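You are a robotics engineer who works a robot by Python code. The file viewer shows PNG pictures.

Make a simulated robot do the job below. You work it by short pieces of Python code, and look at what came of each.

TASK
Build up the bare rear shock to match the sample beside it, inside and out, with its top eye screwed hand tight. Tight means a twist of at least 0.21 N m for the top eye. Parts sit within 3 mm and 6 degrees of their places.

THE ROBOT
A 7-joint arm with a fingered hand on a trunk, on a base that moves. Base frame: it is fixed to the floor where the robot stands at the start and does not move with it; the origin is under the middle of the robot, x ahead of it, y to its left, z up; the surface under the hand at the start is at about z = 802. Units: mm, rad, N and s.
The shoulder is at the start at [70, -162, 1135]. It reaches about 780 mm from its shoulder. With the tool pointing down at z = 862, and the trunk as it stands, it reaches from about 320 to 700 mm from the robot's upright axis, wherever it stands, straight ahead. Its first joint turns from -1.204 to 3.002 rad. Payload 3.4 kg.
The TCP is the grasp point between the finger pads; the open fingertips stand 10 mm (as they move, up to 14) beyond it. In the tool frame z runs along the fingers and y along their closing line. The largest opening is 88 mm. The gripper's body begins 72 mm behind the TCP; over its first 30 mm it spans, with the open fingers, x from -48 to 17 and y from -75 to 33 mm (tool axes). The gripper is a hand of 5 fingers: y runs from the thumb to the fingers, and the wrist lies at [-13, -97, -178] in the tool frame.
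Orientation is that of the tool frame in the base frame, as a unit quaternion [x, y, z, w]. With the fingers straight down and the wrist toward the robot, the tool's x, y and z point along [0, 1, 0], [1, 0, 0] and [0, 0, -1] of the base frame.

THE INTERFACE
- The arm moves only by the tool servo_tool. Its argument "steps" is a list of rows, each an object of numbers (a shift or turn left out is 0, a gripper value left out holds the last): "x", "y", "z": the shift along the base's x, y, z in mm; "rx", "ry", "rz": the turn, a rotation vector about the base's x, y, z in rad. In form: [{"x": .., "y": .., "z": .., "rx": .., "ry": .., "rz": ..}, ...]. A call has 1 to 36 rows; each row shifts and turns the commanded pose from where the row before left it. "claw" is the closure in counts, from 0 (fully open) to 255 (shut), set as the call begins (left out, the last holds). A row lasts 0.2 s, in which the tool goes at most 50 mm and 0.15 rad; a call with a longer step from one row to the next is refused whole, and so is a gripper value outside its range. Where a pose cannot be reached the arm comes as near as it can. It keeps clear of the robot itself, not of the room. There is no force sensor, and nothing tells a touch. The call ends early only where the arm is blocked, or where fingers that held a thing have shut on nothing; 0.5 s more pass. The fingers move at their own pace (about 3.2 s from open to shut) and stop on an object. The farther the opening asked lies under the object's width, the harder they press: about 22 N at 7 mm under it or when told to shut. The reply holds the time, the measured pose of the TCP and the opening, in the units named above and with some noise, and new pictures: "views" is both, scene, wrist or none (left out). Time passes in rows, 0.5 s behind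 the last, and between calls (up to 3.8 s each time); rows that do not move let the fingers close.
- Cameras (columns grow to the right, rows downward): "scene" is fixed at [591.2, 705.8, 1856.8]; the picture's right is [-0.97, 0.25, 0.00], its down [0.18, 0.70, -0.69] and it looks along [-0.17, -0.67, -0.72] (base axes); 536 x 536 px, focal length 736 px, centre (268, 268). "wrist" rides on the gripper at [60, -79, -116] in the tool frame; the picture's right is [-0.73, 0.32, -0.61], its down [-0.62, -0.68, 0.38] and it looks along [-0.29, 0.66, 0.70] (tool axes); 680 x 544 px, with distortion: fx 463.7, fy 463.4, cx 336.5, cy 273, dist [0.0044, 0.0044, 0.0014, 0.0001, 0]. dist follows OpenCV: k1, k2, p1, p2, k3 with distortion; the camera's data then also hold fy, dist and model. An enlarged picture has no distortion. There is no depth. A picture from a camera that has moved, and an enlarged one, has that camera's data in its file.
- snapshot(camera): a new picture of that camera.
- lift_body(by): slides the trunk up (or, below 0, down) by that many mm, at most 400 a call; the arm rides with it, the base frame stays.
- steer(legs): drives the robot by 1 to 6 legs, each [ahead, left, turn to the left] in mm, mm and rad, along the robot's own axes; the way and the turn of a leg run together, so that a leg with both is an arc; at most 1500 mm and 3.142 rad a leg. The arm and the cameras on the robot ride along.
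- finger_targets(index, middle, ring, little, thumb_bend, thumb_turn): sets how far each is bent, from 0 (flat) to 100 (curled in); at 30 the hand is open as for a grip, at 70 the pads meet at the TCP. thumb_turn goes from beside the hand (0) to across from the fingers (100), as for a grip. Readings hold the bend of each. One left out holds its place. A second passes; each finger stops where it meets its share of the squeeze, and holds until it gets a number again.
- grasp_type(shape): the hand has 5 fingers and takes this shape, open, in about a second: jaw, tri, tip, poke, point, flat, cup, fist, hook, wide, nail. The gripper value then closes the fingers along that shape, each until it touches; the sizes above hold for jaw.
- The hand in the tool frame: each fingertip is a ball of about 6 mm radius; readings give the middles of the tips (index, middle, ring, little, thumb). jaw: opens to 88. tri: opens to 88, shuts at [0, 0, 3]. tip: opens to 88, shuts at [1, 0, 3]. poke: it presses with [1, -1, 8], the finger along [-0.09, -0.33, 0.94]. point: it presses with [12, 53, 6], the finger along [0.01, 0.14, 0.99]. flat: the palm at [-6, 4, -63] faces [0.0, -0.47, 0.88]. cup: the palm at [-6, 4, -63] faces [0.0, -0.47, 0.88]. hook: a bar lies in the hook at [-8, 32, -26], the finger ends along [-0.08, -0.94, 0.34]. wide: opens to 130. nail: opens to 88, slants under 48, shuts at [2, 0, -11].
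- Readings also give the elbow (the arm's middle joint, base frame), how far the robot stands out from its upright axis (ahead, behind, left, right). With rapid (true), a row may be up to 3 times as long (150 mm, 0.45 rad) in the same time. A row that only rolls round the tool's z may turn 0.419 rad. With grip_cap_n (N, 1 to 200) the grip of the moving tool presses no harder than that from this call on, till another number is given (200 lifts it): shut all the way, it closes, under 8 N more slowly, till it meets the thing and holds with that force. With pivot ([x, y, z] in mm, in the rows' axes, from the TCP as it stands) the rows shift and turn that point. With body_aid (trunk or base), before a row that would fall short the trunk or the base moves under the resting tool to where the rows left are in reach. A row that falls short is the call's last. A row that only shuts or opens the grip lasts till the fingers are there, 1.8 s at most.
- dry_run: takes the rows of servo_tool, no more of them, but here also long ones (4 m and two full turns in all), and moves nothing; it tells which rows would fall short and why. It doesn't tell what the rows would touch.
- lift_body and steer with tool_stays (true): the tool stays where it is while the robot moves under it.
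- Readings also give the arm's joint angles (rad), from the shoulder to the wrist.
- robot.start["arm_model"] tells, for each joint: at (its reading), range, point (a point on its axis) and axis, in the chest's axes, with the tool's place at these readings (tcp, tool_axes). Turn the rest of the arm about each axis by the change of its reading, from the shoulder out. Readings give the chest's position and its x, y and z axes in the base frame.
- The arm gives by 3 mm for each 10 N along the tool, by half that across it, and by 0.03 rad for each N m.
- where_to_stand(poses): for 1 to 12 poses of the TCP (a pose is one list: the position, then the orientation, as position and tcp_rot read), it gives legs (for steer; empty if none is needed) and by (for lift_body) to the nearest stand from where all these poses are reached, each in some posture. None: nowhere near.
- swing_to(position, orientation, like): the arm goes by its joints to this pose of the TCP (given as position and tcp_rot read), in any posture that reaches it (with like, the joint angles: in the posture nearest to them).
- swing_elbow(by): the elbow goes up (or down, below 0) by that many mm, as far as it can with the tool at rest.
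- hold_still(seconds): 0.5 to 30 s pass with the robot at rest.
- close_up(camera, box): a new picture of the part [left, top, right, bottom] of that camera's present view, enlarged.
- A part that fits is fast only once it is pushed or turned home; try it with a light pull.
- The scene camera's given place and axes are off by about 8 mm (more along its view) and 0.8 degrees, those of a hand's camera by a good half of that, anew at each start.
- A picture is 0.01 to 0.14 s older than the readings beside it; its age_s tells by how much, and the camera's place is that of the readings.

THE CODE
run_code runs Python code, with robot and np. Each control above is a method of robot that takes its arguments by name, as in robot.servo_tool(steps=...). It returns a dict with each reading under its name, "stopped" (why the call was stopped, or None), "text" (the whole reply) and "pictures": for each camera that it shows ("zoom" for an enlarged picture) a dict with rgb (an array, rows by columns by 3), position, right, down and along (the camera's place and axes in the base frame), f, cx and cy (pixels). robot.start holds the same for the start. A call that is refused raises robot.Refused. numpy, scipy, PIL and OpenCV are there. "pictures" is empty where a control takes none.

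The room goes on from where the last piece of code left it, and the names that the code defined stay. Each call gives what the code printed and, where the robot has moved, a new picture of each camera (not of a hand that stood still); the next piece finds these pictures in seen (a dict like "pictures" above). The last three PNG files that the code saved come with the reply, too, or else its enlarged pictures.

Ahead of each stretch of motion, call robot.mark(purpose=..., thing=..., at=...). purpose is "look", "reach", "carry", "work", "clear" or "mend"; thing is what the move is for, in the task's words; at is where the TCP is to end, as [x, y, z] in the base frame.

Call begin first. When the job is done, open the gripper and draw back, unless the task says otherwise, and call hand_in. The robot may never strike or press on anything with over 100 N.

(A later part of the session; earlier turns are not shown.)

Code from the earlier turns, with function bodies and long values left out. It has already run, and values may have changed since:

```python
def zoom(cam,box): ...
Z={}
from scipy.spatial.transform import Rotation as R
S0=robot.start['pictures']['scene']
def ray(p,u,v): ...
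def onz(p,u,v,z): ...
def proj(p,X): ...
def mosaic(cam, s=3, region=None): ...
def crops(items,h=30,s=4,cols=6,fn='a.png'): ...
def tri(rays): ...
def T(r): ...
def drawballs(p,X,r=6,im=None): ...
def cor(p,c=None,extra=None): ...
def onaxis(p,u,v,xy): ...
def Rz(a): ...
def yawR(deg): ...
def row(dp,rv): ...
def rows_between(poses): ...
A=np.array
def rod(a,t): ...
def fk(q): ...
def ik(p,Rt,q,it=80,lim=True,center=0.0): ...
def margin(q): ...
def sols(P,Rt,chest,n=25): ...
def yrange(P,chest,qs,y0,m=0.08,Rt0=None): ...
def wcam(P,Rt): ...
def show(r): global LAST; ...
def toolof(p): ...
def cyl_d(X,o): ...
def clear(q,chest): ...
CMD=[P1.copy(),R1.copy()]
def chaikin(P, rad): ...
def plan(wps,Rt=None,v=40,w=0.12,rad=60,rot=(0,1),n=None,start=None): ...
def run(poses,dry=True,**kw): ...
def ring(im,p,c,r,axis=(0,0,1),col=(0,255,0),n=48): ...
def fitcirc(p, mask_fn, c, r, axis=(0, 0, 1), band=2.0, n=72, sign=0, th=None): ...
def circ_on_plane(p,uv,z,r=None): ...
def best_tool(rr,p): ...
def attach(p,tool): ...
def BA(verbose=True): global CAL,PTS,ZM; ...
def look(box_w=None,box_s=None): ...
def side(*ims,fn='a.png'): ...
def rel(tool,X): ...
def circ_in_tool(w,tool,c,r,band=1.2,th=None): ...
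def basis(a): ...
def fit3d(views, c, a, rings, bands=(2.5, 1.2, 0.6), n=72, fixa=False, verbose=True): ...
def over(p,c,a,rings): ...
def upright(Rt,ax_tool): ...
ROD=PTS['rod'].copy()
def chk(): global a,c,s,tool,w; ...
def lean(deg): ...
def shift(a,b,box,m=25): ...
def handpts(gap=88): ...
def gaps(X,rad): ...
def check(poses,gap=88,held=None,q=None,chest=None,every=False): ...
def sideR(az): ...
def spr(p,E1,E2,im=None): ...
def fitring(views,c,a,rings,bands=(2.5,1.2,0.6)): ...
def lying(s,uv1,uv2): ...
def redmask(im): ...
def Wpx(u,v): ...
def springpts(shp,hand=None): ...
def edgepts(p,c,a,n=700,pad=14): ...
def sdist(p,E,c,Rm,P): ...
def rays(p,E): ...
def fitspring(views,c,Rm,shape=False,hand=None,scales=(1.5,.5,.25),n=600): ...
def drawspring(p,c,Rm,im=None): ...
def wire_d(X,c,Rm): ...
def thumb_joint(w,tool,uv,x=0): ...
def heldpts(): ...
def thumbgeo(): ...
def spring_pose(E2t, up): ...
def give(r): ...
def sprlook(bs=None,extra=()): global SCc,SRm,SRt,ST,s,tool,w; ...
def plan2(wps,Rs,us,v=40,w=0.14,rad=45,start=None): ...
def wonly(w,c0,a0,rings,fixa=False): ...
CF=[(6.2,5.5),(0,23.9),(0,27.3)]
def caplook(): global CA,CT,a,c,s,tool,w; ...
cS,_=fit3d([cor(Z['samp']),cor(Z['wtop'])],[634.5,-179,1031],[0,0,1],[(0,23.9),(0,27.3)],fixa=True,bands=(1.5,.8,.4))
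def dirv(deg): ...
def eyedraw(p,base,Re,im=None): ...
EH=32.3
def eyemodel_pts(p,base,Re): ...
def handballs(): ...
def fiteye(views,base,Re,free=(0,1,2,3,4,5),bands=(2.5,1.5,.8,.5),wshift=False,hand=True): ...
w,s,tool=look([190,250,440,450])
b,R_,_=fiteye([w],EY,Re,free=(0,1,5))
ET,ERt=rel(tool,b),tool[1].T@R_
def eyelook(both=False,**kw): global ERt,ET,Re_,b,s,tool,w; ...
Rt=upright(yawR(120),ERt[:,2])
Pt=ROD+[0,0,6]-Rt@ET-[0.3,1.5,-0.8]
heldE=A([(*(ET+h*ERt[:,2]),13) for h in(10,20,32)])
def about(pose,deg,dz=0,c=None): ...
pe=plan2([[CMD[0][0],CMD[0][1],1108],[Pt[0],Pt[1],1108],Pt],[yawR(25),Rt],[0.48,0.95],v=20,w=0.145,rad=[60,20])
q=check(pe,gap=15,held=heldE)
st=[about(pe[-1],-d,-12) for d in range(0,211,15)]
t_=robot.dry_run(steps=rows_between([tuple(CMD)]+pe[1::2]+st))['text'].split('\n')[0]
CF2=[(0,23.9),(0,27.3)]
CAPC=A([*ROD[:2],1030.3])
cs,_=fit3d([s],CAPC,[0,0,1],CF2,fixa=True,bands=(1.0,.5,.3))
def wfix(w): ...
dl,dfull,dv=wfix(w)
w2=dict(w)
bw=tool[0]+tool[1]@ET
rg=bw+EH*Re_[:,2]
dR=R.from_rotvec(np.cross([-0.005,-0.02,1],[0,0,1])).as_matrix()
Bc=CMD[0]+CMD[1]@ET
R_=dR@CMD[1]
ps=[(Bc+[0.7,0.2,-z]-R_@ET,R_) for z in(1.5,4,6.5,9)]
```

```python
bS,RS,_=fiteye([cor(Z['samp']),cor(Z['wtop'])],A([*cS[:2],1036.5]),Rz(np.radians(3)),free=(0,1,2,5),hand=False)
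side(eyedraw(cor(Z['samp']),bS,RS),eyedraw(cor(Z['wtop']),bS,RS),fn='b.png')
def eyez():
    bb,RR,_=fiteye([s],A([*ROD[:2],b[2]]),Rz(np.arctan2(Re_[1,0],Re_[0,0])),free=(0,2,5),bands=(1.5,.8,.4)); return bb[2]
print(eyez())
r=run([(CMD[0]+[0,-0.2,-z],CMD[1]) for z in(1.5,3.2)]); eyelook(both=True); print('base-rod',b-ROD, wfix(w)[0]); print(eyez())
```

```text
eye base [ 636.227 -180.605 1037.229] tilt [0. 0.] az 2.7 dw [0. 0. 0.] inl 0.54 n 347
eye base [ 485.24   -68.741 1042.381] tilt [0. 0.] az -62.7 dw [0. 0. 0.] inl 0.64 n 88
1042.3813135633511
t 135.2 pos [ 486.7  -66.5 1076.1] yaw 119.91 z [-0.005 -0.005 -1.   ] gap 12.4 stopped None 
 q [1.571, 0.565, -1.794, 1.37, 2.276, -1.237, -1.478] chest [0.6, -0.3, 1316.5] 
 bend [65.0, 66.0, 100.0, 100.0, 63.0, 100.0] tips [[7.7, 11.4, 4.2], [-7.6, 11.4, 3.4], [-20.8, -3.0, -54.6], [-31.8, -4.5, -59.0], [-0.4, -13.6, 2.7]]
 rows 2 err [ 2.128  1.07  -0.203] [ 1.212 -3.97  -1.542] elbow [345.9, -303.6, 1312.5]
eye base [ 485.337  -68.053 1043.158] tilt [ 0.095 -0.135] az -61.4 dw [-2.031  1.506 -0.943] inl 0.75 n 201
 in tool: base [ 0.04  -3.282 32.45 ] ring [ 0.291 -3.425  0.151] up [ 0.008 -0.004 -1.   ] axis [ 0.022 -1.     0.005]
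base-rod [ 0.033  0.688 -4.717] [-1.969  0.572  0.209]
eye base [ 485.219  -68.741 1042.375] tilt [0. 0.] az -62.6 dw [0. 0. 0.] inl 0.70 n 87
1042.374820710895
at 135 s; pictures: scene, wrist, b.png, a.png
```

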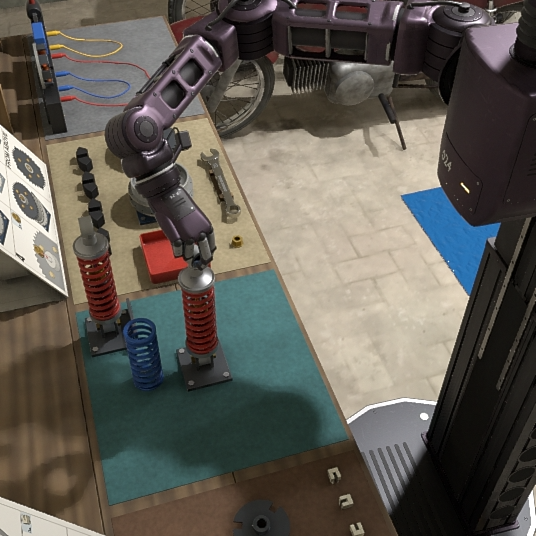

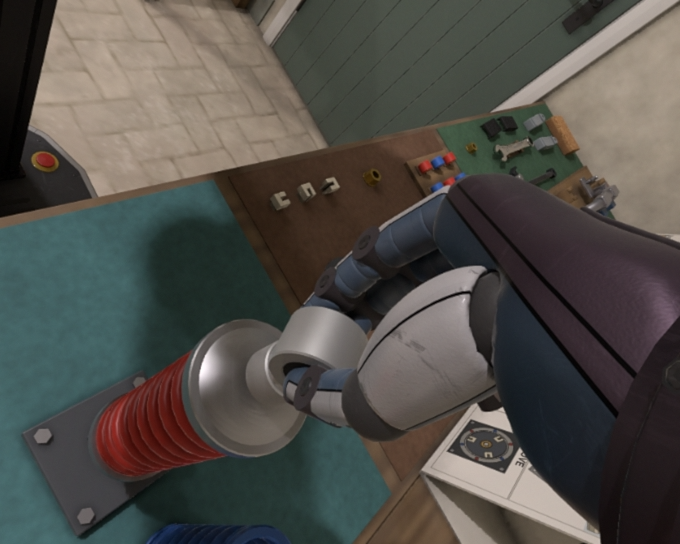

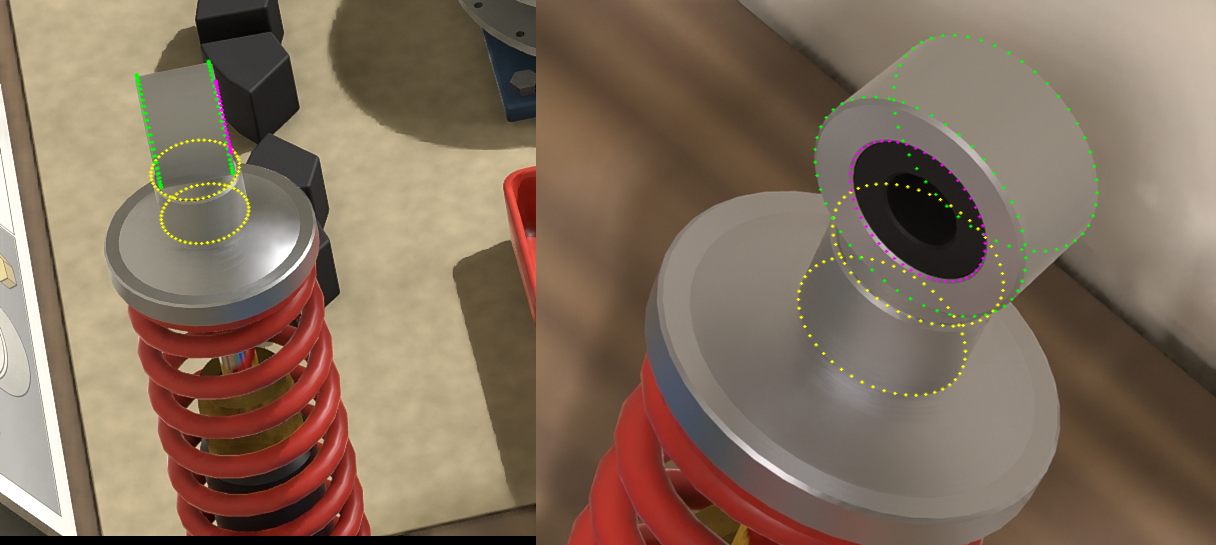

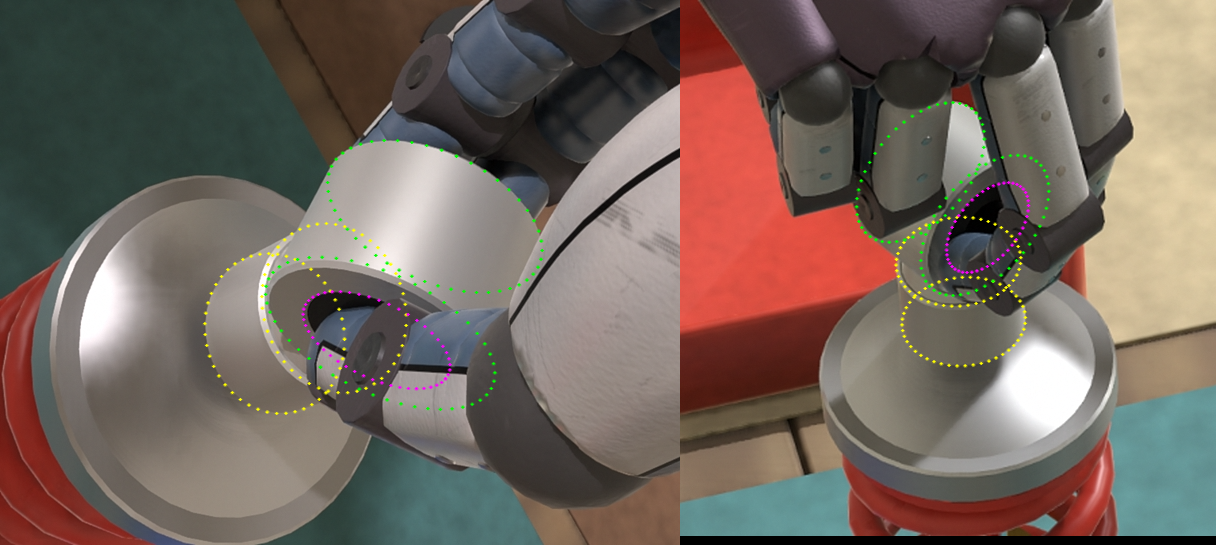

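```python
robot.mark(purpose='work',thing='top eye',at=[485.3,-68.7,1072])
PIV=(CMD[0]+CMD[1]@(ET+EH*ERt[:,2]))*[1,1,0]; print(PIV)
def arc(deg,dz=0,w=0.145,start=None,ramp=2):
    st=tuple(start or CMD); N=1
    while True:
        sp=np.minimum(1,np.minimum(np.arange(1,N+1),np.arange(N,0,-1))/ramp); u=np.cumsum(sp)/sp.sum()
        if np.diff(np.r_[0,u]).max()*abs(np.radians(deg))<=w: break
        N+=1
    return [about(st,deg*x,dz*x,PIV) for x in u]
r=run(arc(-90,-0.3)); eyelook(both=True); print('base-rod',b-ROD, wfix(w)[0]); print(eyez())
```

```text
[486.032 -70.683   0.   ]
t 137.9 pos [ 488.1  -67.7 1075.6] yaw 30.26 z [-0.012  0.011 -1.   ] gap 12.4 stopped None 
 q [1.77, 0.738, -2.054, 2.042, 0.942, -0.778, 1.094] chest [-0.0, -2.0, 1315.5] 
 bend [65.0, 65.0, 100.0, 100.0, 63.0, 100.0] tips [[8.4, 10.8, 3.7], [-7.1, 11.6, 2.3], [-20.8, -3.0, -54.6], [-31.8, -4.5, -59.0], [-0.4, -13.6, 2.7]]
 rows 12 err [-1.044  1.523 -0.403] [2.755 5.202 4.524] elbow [312.1, -350.8, 1352.8]
eye base [ 485.293  -67.886 1043.205] tilt [-0.054 -0.171] az -146.8 dw [0.291 0.949 0.008] inl 0.78 n 251
 in tool: base [-0.014 -3.254 32.196] ring [ 0.46  -3.422 -0.1  ] up [ 0.015 -0.005 -1.   ] axis [-0.051 -0.999  0.004]
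base-rod [-0.012  0.855 -4.67 ] [0.14  0.689 0.041]
eye base [ 485.183  -68.741 1042.385] tilt [0. 0.] az -146.1 dw [0. 0. 0.] inl 0.72 n 138
1042.3847802068967
at 138 s; pictures: scene, wrist, a.png
```

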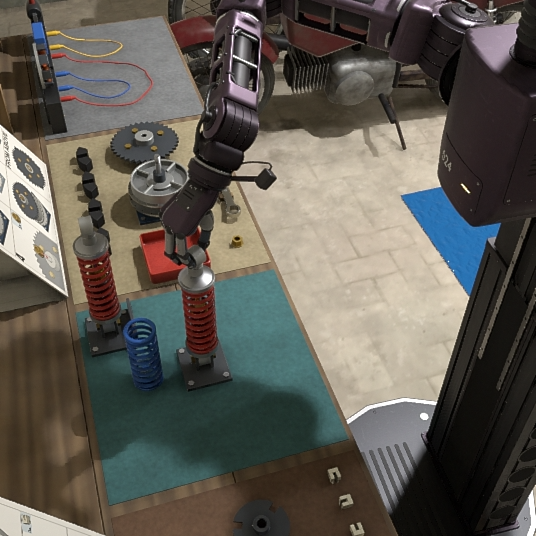

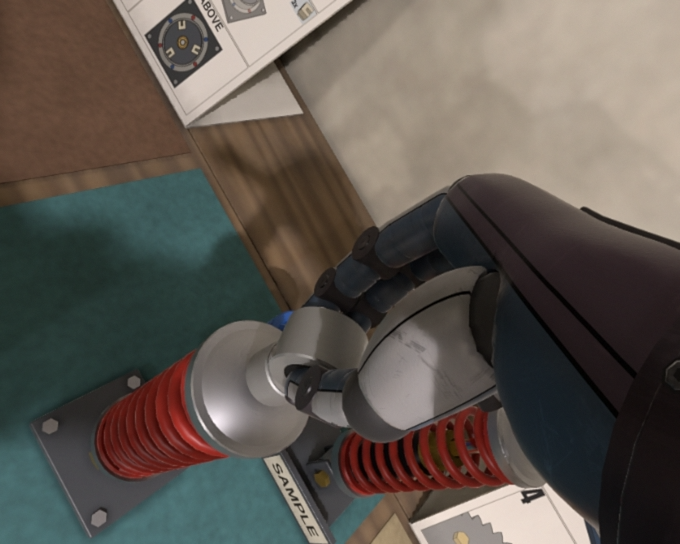

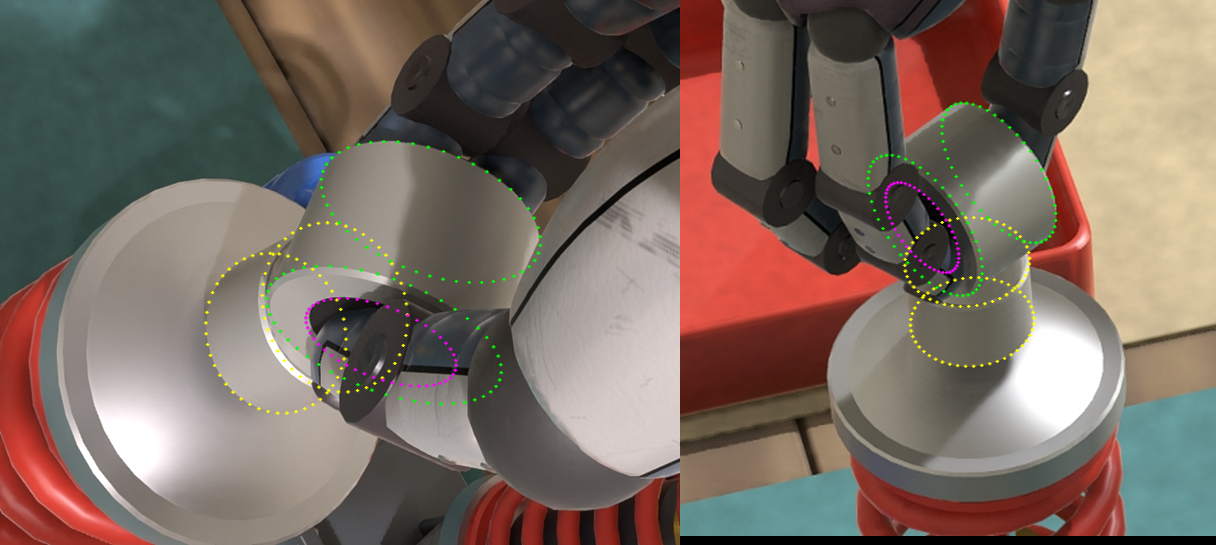

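```python
import inspect
eyelook(both=True); print('z',eyez())
```

```text
eye base [ 485.305  -67.82  1043.22 ] tilt [-0.008 -0.188] az -146.5 dw [0.283 1.022 0.057] inl 0.80 n 250
 in tool: base [-0.03 -3.24 32.23] ring [ 0.423 -3.391 -0.067] up [ 0.014 -0.005 -1.   ] axis [-0.056 -0.998  0.004]
eye base [ 485.172  -68.741 1042.411] tilt [0. 0.] az -146.1 dw [0. 0. 0.] inl 0.73 n 138
z 1042.4107469281478
at 138 s; pictures: a.png
```

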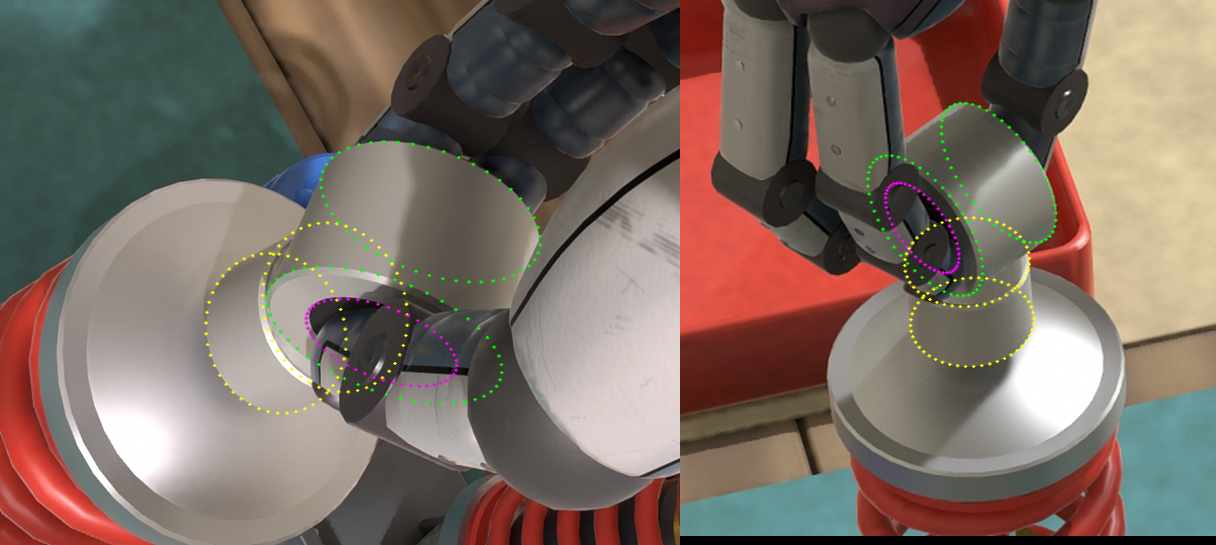

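```python
ps=arc(-110,dz=0)
check(ps,gap=13)
robot.mark(purpose='work',thing='top eye',at=[float(x) for x in ps[-1][0]])
r=run(ps)
eyelook(both=True); print('z',eyez())
```

```text
{'rod': (18, 0), 'blue': (139, 0), 'samp': (95, 2), 'hub': (379, 9), 'tray': (276, 8), 'spring': (28, 0), 'table': (263, 0)} joint margin 0.10
t 141.4 pos [ 486.8  -70.9 1074.9] yaw -80.13 z [ 0.01   0.005 -1.   ] gap 13.4 stopped None 
 q [1.981, 0.061, -2.374, 1.653, 1.74, -1.412, 2.772] chest [2.2, -0.8, 1315.1] 
 bend [66.0, 66.0, 100.0, 100.0, 62.0, 100.0] tips [[6.9, 9.8, 3.0], [-6.9, 10.2, 2.6], [-20.8, -3.0, -54.6], [-31.8, -4.5, -59.0], [-0.1, -15.9, 1.8]]
 rows 15 err [ 0.462  3.207 -1.103] [ 1.618  0.856 -2.189] elbow [361.8, -162.3, 1419.4]
eye base [ 485.406  -68.003 1042.387] tilt [-0.103 -0.586] az 101.9 dw [-0.323 -0.395  0.892] inl 0.85 n 240
 in tool: base [-0.18  -3.77  33.366] ring [ 0.109 -3.575  1.068] up [ 0.009  0.006 -1.   ] axis [-0.034 -0.999 -0.006]
eye base [ 485.273  -68.741 1041.702] tilt [0. 0.] az 101.5 dw [0. 0. 0.] inl 0.79 n 122
z 1041.702232775354
at 141 s; pictures: scene, wrist, a.png
```

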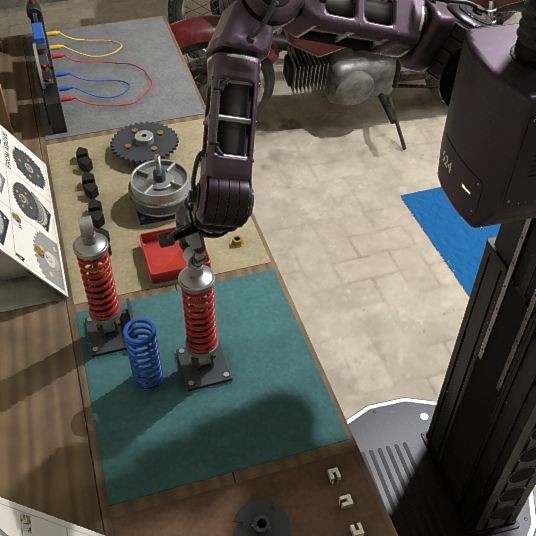

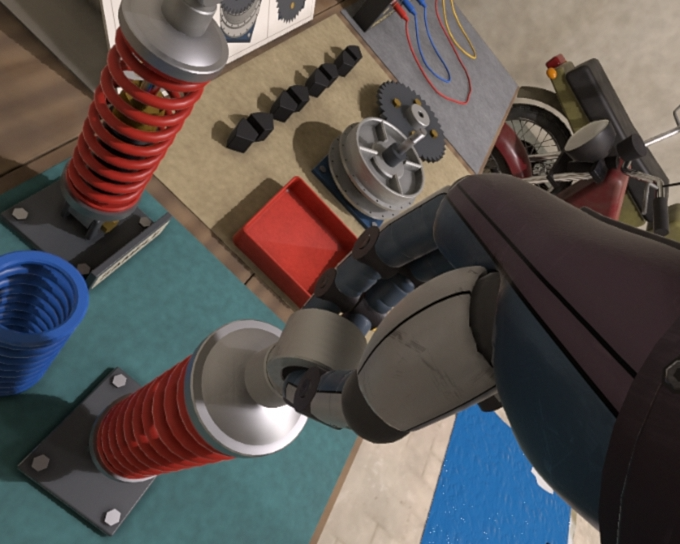

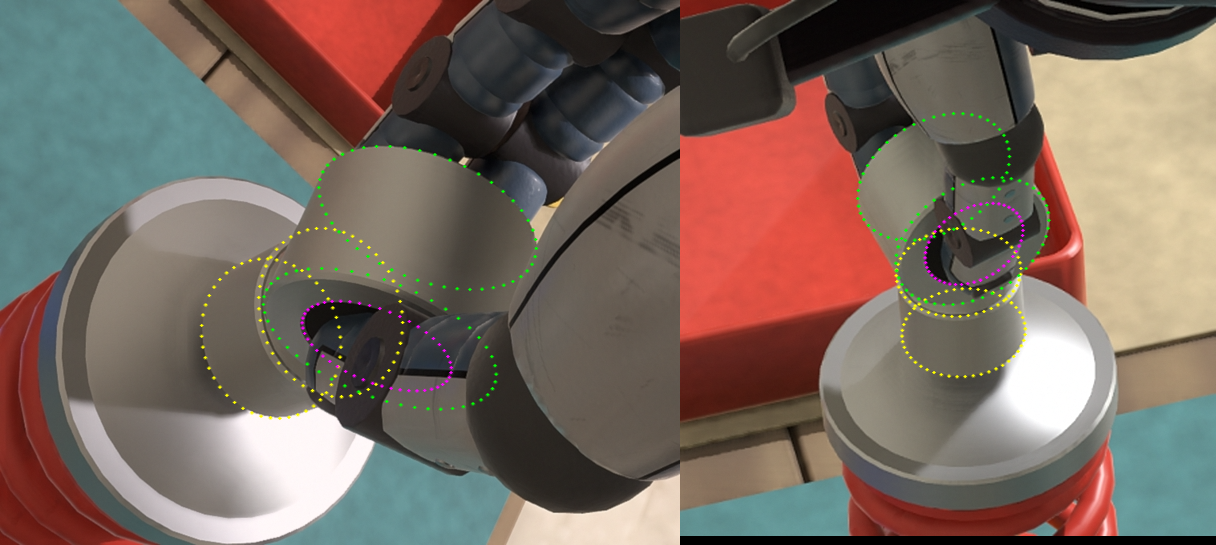

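```python
def hyaw(): return np.degrees(np.arctan2(CMD[1][1,1],CMD[1][0,1]))
def backposes(deg,dy=0,dz=0):
    ps=arc(deg,dz=dz); n=len(ps)
    return [(p+Rm@A([0,dy,0])*min(1,(i+1)/4),Rm) for i,(p,Rm) in enumerate(ps)]
EB,ER=b.copy(),Re_.copy()
ps=backposes(181.5,dy=-1.8,dz=0.5)
check(ps,gap=52)
print(robot.dry_run(steps=rows_between([tuple(CMD)]+ps))['text'])
robot.mark(purpose='work',thing='top eye',at=[float(x) for x in ps[-1][0]])
r=run([tuple(CMD)],dry=False,claw=100)
if r['finger_gap']>46:
    r=run(ps)
else: print('not yet open')
def freelook():
    global ET,ERt
    tl=T(LAST); ET=rel(tl,b); ERt=tl[1].T@Re_
    eyelook(both=True); print('z',eyez())
freelook()
```

```text
{'rod': (26, 0), 'blue': (134, 10), 'samp': (90, 10), 'hub': (372, 2), 'tray': (269, 0), 'spring': (29, 3), 'table': (263, 0)} joint margin 0.11
every row is in reach
fingertips at the last pose, as now bent (base frame): [[477.0, -59.0, 1071.0], [491.0, -55.0, 1071.0], [508.0, -66.0, 1129.0], [518.0, -66.0, 1133.0], [489.0, -82.0, 1072.0]]
t 143.0 pos [ 486.8  -71.9 1074.3] yaw -80.01 z [ 0.009  0.007 -1.   ] gap 53.2 stopped None 
 q [1.977, 0.061, -2.374, 1.653, 1.738, -1.41, 2.773] chest [1.2, -1.5, 1314.5] 
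 bend [46.0, 46.0, 95.0, 98.0, 46.0, 100.0] tips [[8.1, 32.7, 3.3], [-7.3, 32.0, 3.0], [-21.6, -5.4, -46.1], [-31.3, -7.0, -54.2], [0.7, -33.5, 2.1]]
 rows 1 err [ 0.462  2.207 -1.703] [ 3.6    1.028 -0.185] elbow [361.1, -161.5, 1420.0]
t 148.0 pos [ 486.2  -68.2 1074.7] yaw 101.59 z [-0.012 -0.001 -1.   ] gap 53.2 stopped None 
 q [1.59, 0.665, -1.817, 1.522, 2.21, -1.011, -1.166] chest [1.6, -1.9, 1314.0] 
 bend [46.0, 46.0, 95.0, 96.0, 46.0, 100.0] tips [[8.1, 32.7, 3.3], [-7.3, 32.0, 3.0], [-20.9, -5.8, -45.8], [-29.1, -6.9, -52.3], [0.7, -33.5, 2.1]]
 rows 23 err [ 0.206  0.832 -1.806] [2.331 1.561 1.665] elbow [330.0, -331.1, 1308.8]
eye base [ 485.188  -68.49  1042.009] tilt [0.126 0.573] az 102.1 dw [-1.459  0.291 -0.163] inl 0.64 n 268
 in tool: base [-0.153 -1.046 32.448] ring [ 0.132 -0.689  0.151] up [ 0.009  0.011 -1.   ] axis [0.009 1.    0.011]
eye base [ 485.123  -68.741 1041.573] tilt [0. 0.] az 101.4 dw [0. 0. 0.] inl 0.54 n 79
z 1041.5728876828584
at 148 s; pictures: scene, wrist, a.png
```

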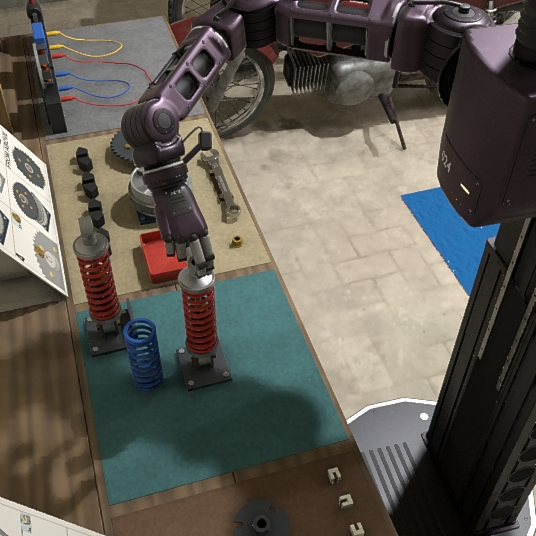

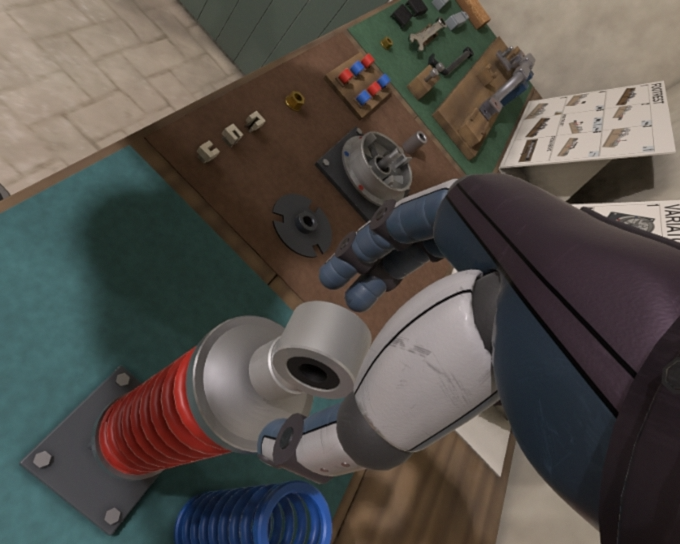

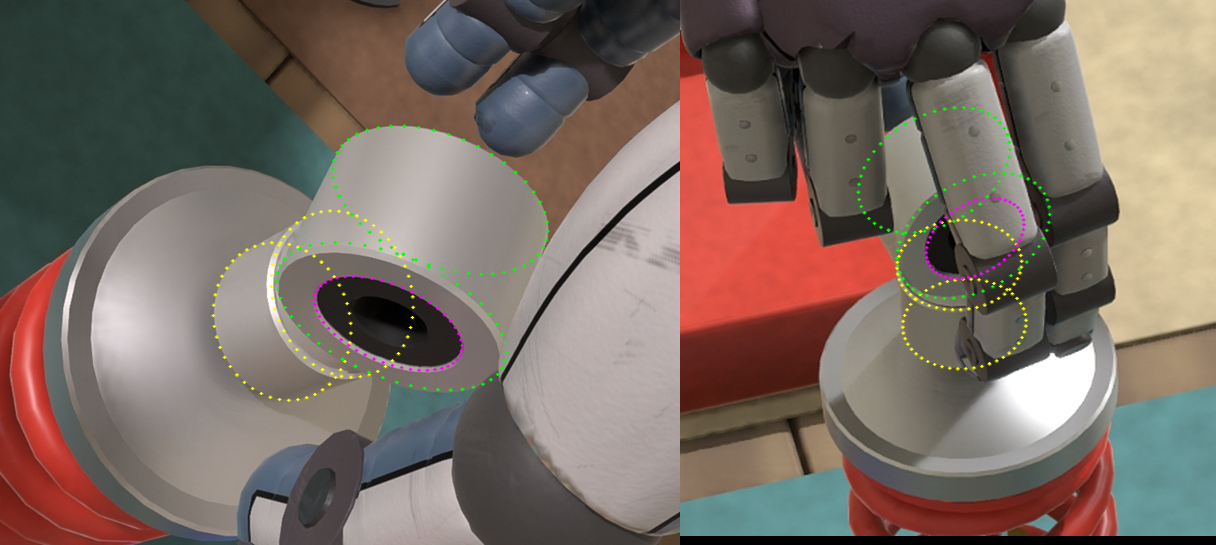

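```python
PIV=A([486.0,-69.75,0])
ps=arc(-180,dz=-1.3)
robot.mark(purpose='work',thing='top eye',at=[float(x) for x in ps[-1][0]])
r=run([tuple(CMD)],dry=False,claw=255,grip_cap_n=10)
if r['finger_gap']<24:
    tl=T(LAST); ET=rel(tl,b); ERt=tl[1].T@Re_
    r=run(ps)
    eyelook(both=True); print('z',eyez())
else: print('not yet shut')
```

```text
t 150.4 pos [ 485.3  -66.6 1075. ] yaw 101.48 z [-0.012 -0.003 -1.   ] gap 13.7 stopped None 
 q [1.59, 0.665, -1.819, 1.525, 2.206, -1.007, -1.159] chest [1.2, -1.4, 1314.0] 
 bend [65.0, 65.0, 98.0, 99.0, 62.0, 100.0] tips [[8.3, 11.1, 3.2], [-7.2, 12.2, 2.9], [-20.6, -5.9, -50.6], [-29.9, -7.0, -54.6], [-0.2, -12.8, 2.5]]
 rows 1 err [-0.694  2.432 -1.506] [ 0.331  1.358 -0.314] elbow [330.0, -331.1, 1308.8]
t 155.5 pos [ 487.2  -71.  1074.1] yaw -78.63 z [ 0.015  0.008 -1.   ] gap 13.2 stopped None 
 q [2.007, 0.031, -2.416, 1.663, 1.759, -1.358, 2.759] chest [1.2, -1.6, 1314.2] 
 bend [66.0, 65.0, 100.0, 100.0, 62.0, 100.0] tips [[7.4, 9.7, 3.1], [-7.4, 11.1, 3.2], [-21.6, -3.1, -54.9], [-31.5, -5.3, -59.0], [-0.9, -13.6, 2.1]]
 rows 23 err [ 1.194 -0.532 -1.106] [ 4.061 -4.935 -2.288] elbow [359.6, -153.4, 1426.5]
eye base [ 485.333  -68.369 1041.357] tilt [-0.161 -0.66 ] az -76.1 dw [-0.612 -0.355  0.987] inl 0.82 n 235
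 in tool: base [-0.942 -2.846 32.701] ring [-0.533 -2.664  0.404] up [ 0.013  0.006 -1.   ] axis [0.045 0.999 0.006]
eye base [ 485.232  -68.741 1041.094] tilt [0. 0.] az -76.2 dw [0. 0. 0.] inl 0.75 n 118
z 1041.0939432175905
at 156 s; pictures: scene, wrist, a.png
```

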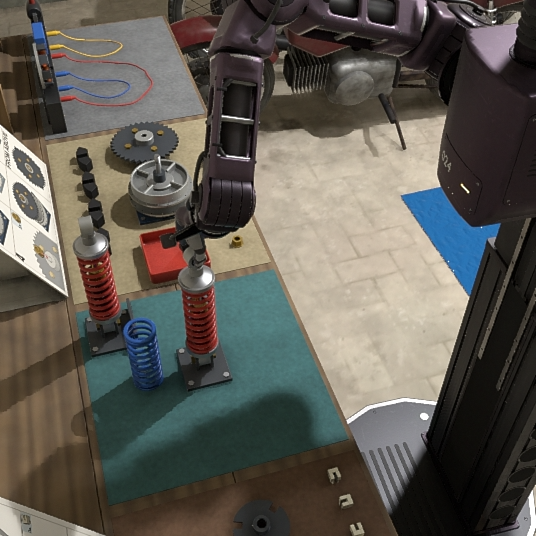

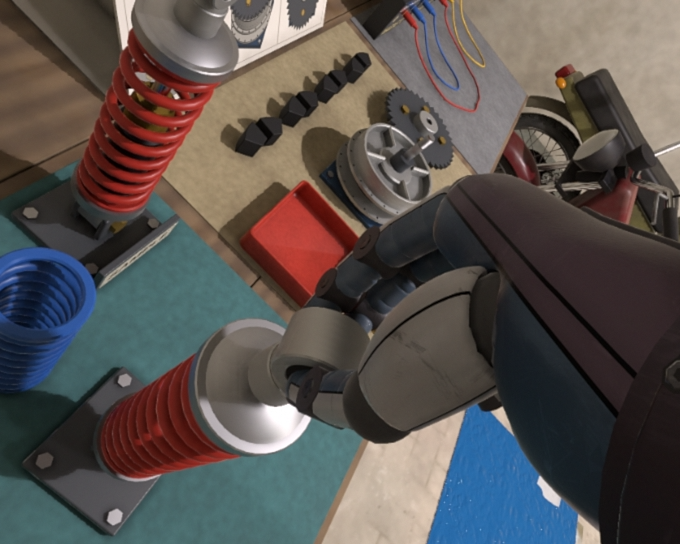

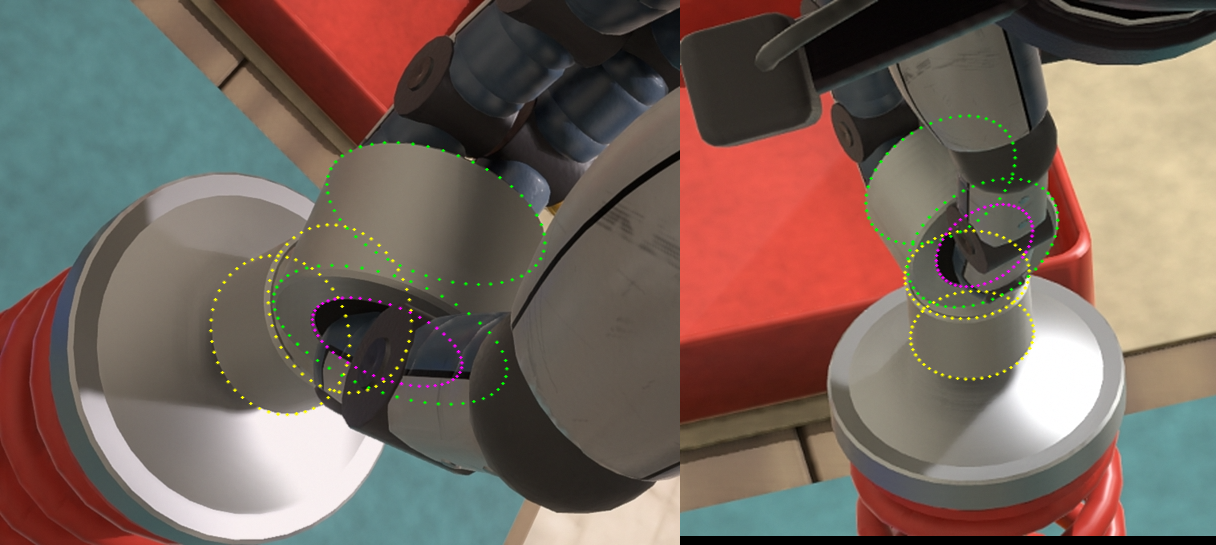

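```python
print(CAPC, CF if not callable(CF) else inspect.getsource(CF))
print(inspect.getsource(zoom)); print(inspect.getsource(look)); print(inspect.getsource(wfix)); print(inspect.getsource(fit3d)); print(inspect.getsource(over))
u,v=proj(cor(S0),A([636,-180.5,1052]))[0]
ss=zoom('scene',[int(u-33),int(v-33),int(u+33),int(v+33)])
ww=zoom('wrist',[110,0,270,128])
side(ss['rgb'],s['rgb'],ww['rgb'])
```

```text
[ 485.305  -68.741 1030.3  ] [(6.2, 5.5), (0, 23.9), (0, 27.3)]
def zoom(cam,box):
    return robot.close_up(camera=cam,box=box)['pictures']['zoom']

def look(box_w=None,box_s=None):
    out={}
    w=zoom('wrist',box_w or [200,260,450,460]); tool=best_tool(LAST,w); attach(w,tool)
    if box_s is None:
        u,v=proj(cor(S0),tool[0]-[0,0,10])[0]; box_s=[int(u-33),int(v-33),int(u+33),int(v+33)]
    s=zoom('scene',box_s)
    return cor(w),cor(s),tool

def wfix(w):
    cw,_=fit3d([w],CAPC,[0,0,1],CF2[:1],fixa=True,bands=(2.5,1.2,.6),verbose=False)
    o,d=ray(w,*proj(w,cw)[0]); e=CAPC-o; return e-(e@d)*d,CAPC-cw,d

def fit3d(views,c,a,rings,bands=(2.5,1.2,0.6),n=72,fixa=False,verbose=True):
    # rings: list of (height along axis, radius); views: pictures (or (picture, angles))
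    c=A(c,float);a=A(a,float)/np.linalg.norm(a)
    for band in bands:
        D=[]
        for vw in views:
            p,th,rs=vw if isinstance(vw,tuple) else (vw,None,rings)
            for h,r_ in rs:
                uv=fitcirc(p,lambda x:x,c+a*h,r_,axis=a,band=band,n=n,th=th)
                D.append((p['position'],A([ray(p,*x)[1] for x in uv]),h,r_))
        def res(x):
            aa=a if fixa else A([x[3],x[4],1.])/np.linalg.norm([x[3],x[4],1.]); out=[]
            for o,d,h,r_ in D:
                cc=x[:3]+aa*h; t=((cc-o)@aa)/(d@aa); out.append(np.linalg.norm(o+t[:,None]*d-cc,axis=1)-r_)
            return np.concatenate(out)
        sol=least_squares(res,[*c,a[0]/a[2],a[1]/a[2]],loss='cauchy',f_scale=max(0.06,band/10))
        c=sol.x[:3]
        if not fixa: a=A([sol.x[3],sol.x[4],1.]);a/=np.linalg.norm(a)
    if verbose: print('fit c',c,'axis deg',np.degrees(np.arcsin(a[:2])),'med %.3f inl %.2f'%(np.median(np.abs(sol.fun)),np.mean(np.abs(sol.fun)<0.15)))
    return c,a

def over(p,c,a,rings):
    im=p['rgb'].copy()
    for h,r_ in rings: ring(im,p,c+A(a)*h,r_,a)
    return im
at 156 s; pictures: a.png
```

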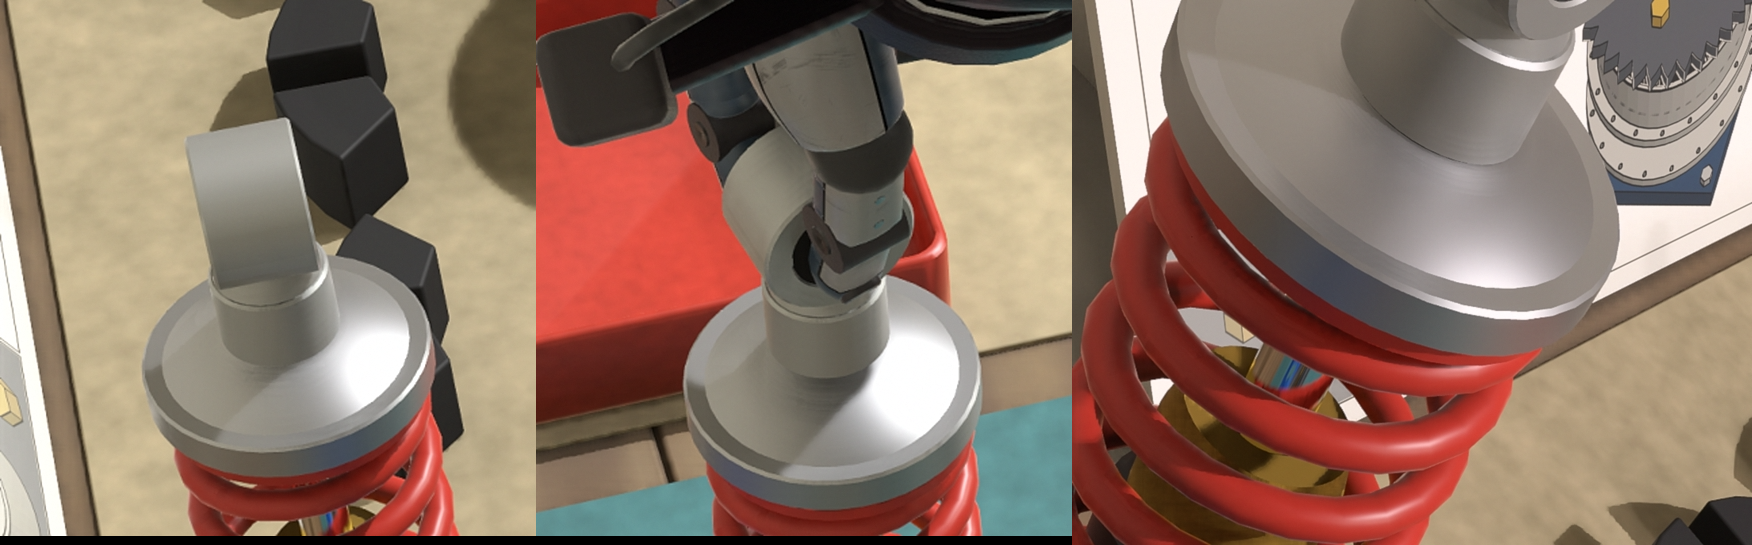

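```python
import io, contextlib
def quiet(f,*a,**k):
    with contextlib.redirect_stdout(io.StringIO()) as o: v=f(*a,**k)
    return v
def eaz(): return np.degrees(np.arctan2(Re_[1,0],Re_[0,0]))
def wrap(a,p=180): return (a+p/2)%p-p/2
def ayaw():
    Rm=T(LAST)[1]; return np.degrees(np.arctan2(Rm[1,1],Rm[0,1]))
def status():
    quiet(eyelook,both=True); z=quiet(eyez); lag=wrap(eaz()-hyaw())
    print('t %.0f z %.2f (both %.2f) az %.1f cmd yaw %.1f hand lag %.2f eye lag %.1f'%(LAST['clock'],z,b[2],eaz(),hyaw(),ayaw()-hyaw(),lag),'ring',(ET+EH*ERt[:,2]).round(1),'err',(T(LAST)[0]-CMD[0]).round(1),'gap',LAST['finger_gap'],'\n   q',LAST['joint angles'],'tips',A(LAST['fingertips'])[[0,1,4]].tolist())
    return z,lag
def regrip(dy=0,dz=0,cap=10):
    global ET,ERt
    ps=backposes(180+wrap(eaz()-hyaw()),dy=dy,dz=dz)
    assert robot.dry_run(steps=rows_between([tuple(CMD)]+ps))['text'].startswith('every')
    robot.mark(purpose='work',thing='top eye',at=[float(x) for x in ps[-1][0]])
    r=quiet(run,[tuple(CMD)],dry=False,claw=100); assert r['finger_gap']>46
    r=quiet(run,ps); assert r and not r['stopped'] and abs(ayaw()-hyaw())<1.5 and np.linalg.norm(T(r)[0]-CMD[0])<4.5
    r=quiet(run,[tuple(CMD)],dry=False,claw=255,grip_cap_n=cap); assert r['finger_gap']<24
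    tl=T(LAST); ET=rel(tl,b); ERt=tl[1].T@Re_
def stroke(deg):
    ps=arc(deg,dz=deg/360*1.25)
    robot.mark(purpose='work',thing='top eye',at=[float(x) for x in ps[-1][0]])
    r=quiet(run,ps); assert r
    if r['stopped']: print('stopped',r['stopped'])
    return status()
zl=1041.09
for k in range(2):
    regrip(dy=2.0 if k==0 else 0)
    z,lag=stroke(-77-hyaw())
    if lag>6 or zl-z<0.35: break
    zl=z
```

```text
t 170 z 1040.46 (both 1040.96) az 104.3 cmd yaw -77.0 hand lag -0.14 eye lag 1.3 ring [-0.2 -3.3  0.4] err [-1.3 -0.1  0.2] gap 11.3 
   q [2.005, 0.037, -2.417, 1.677, 1.735, -1.349, 2.754] tips [[7.0, 10.5, 3.4], [-6.1, 9.0, 4.4], [0.0, -14.1, 2.0]]
t 184 z 1039.83 (both 1040.33) az -76.4 cmd yaw -77.0 hand lag -0.14 eye lag 0.6 ring [ 0.  -3.2 -0. ] err [-0.8  0.4 -1.8] gap 12.8 
   q [2.002, 0.038, -2.414, 1.669, 1.738, -1.354, 2.745] tips [[6.6, 11.4, 3.5], [-6.0, 11.5, 2.9], [0.3, -14.6, 2.1]]
at 183 s; pictures: scene, wrist, a.png
```

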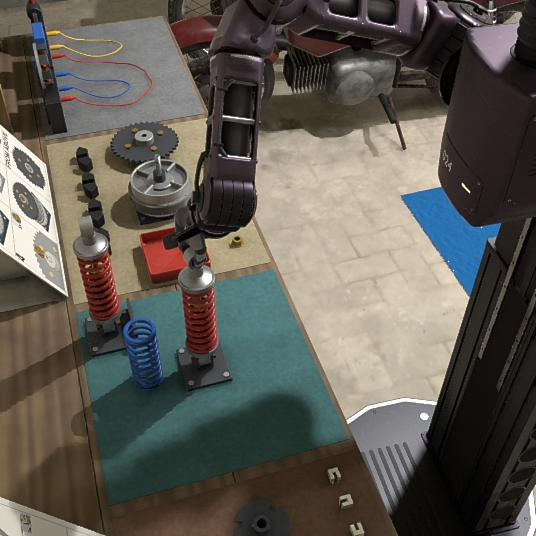

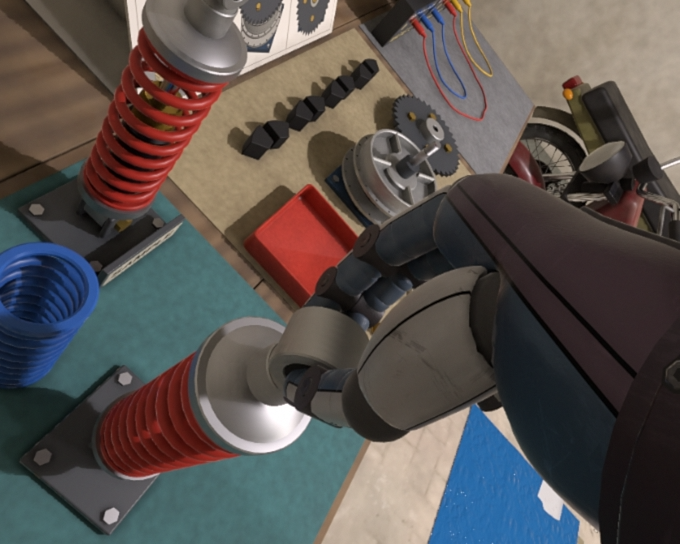

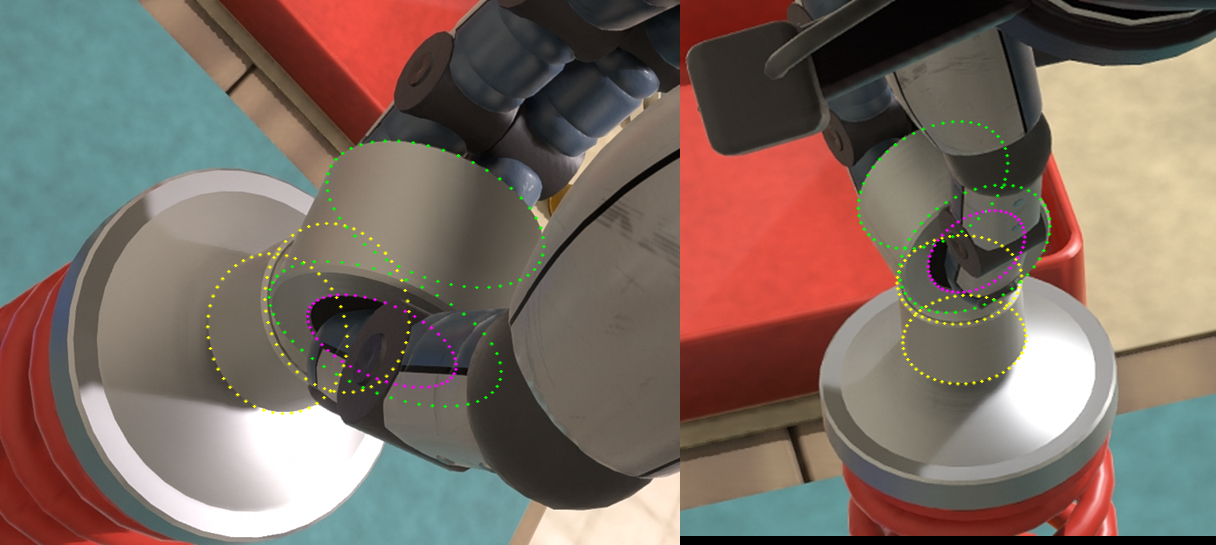

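```python
zl=1039.83
for k in range(3):
    regrip()
    z,lag=stroke(-77-hyaw())
    if lag>5 or zl-z<0.35: break
    zl=z
```

```text
t 197 z 1039.20 (both 1037.43) az 96.4 cmd yaw -77.0 hand lag -0.14 eye lag -6.6 ring [-1.6 -1.   3.7] err [ 0.8  1.3 -0.1] gap 12.2 
   q [1.991, 0.051, -2.393, 1.67, 1.721, -1.375, 2.751] tips [[7.1, 10.1, 3.9], [-7.5, 10.9, 3.0], [0.0, -14.6, 1.6]]
t 211 z 1038.67 (both 1039.80) az -70.7 cmd yaw -77.0 hand lag -0.03 eye lag 6.3 ring [-0.1 -3.6  0.9] err [ 0.8  1.2 -0.4] gap 12.5 
   q [1.995, 0.045, -2.402, 1.67, 1.73, -1.368, 2.745] tips [[7.5, 9.4, 2.6], [-8.0, 11.7, 3.0], [-1.3, -15.1, 2.6]]
at 211 s; pictures: scene, wrist, a.png
```

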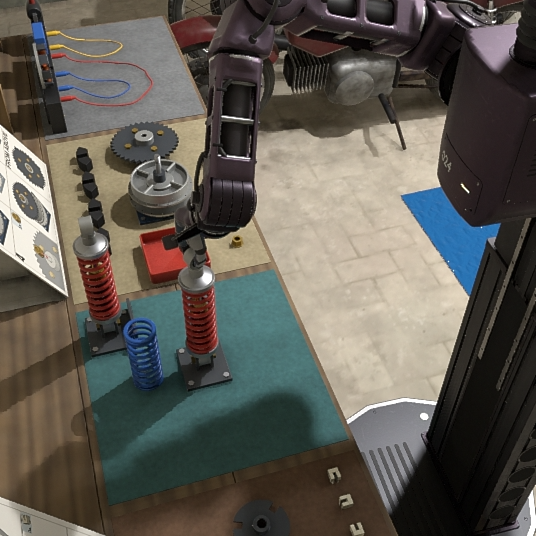

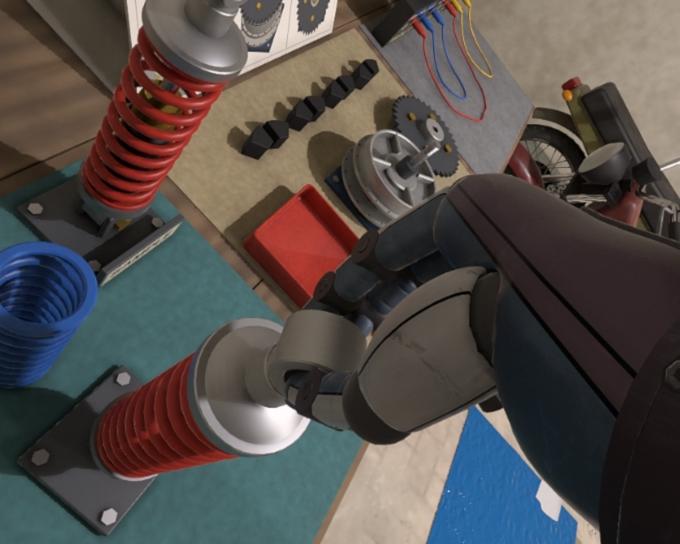

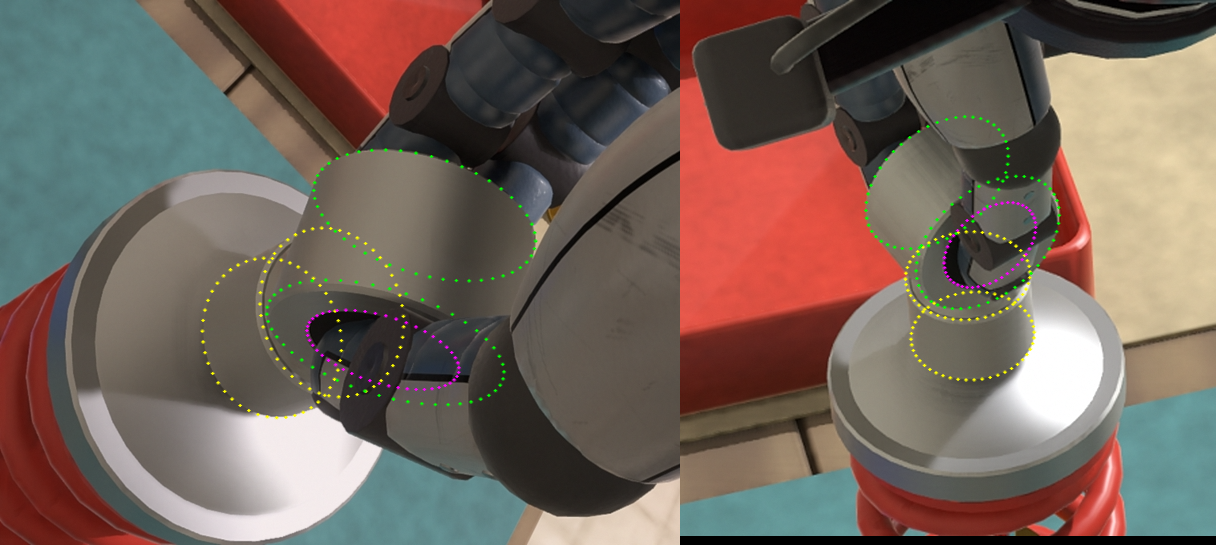

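```python
def eyefit_scene(p,xy,z0,az0):
    best=None
    for dz in (-0.7,0,0.7):
        for da in (-6,0,6):
            with contextlib.redirect_stdout(io.StringIO()) as o:
                bb,RR,_=fiteye([p],A([*xy,z0+dz]),Rz(np.radians(az0+da)),free=(0,2,5),bands=(1.2,.7,.4))
            inl=float(o.getvalue().split('inl')[1].split()[0])
            if best is None or inl>best[0]: best=(inl,bb,RR)
    return best
ssc=cor(ss)
cs,_=fit3d([ssc],A([636,-180.5,1030.3]),[0,0,1],CF[1:],fixa=True,bands=(2,1,.5))
o,d=ray(ssc,*proj(ssc,cs)[0]); cs=o+d*(1030.3-o[2])/d[2]; print('sample cap',cs)
cm,_=fit3d([s],CAPC,[0,0,1],CF[1:],fixa=True,bands=(2,1,.5))
o,d=ray(s,*proj(s,cm)[0]); cm=o+d*(1030.3-o[2])/d[2]; print('my cap',cm)
i1,b1,R1=eyefit_scene(ssc,cs[:2],1037,2); print('sample',i1,b1,np.degrees(np.arctan2(R1[1,0],R1[0,0])))
i2,b2,R2=eyefit_scene(s,cm[:2],1038.6,-71); print('mine',i2,b2,np.degrees(np.arctan2(R2[1,0],R2[0,0])))
a1=dict(ssc); a1['rgb']=over(ssc,cs,[0,0,1],CF[1:]); a2=dict(s); a2['rgb']=over(s,cm,[0,0,1],CF[1:])
side(eyedraw(a1,b1,R1),eyedraw(a2,b2,R2))
```

```text
fit c [ 636.133 -179.904 1030.832] axis deg [0. 0.] med 0.080 inl 0.71
sample cap [ 636.211 -180.513 1030.3  ]
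fit c [ 485.366  -67.874 1031.463] axis deg [0. 0.] med 0.063 inl 0.71
my cap [ 485.296  -69.009 1030.3  ]
sample 0.67 [ 636.127 -180.513 1036.52 ] -0.34683736867985404
mine 0.78 [ 485.248  -69.009 1038.403] -70.97694063581916
at 211 s; pictures: a.png
```

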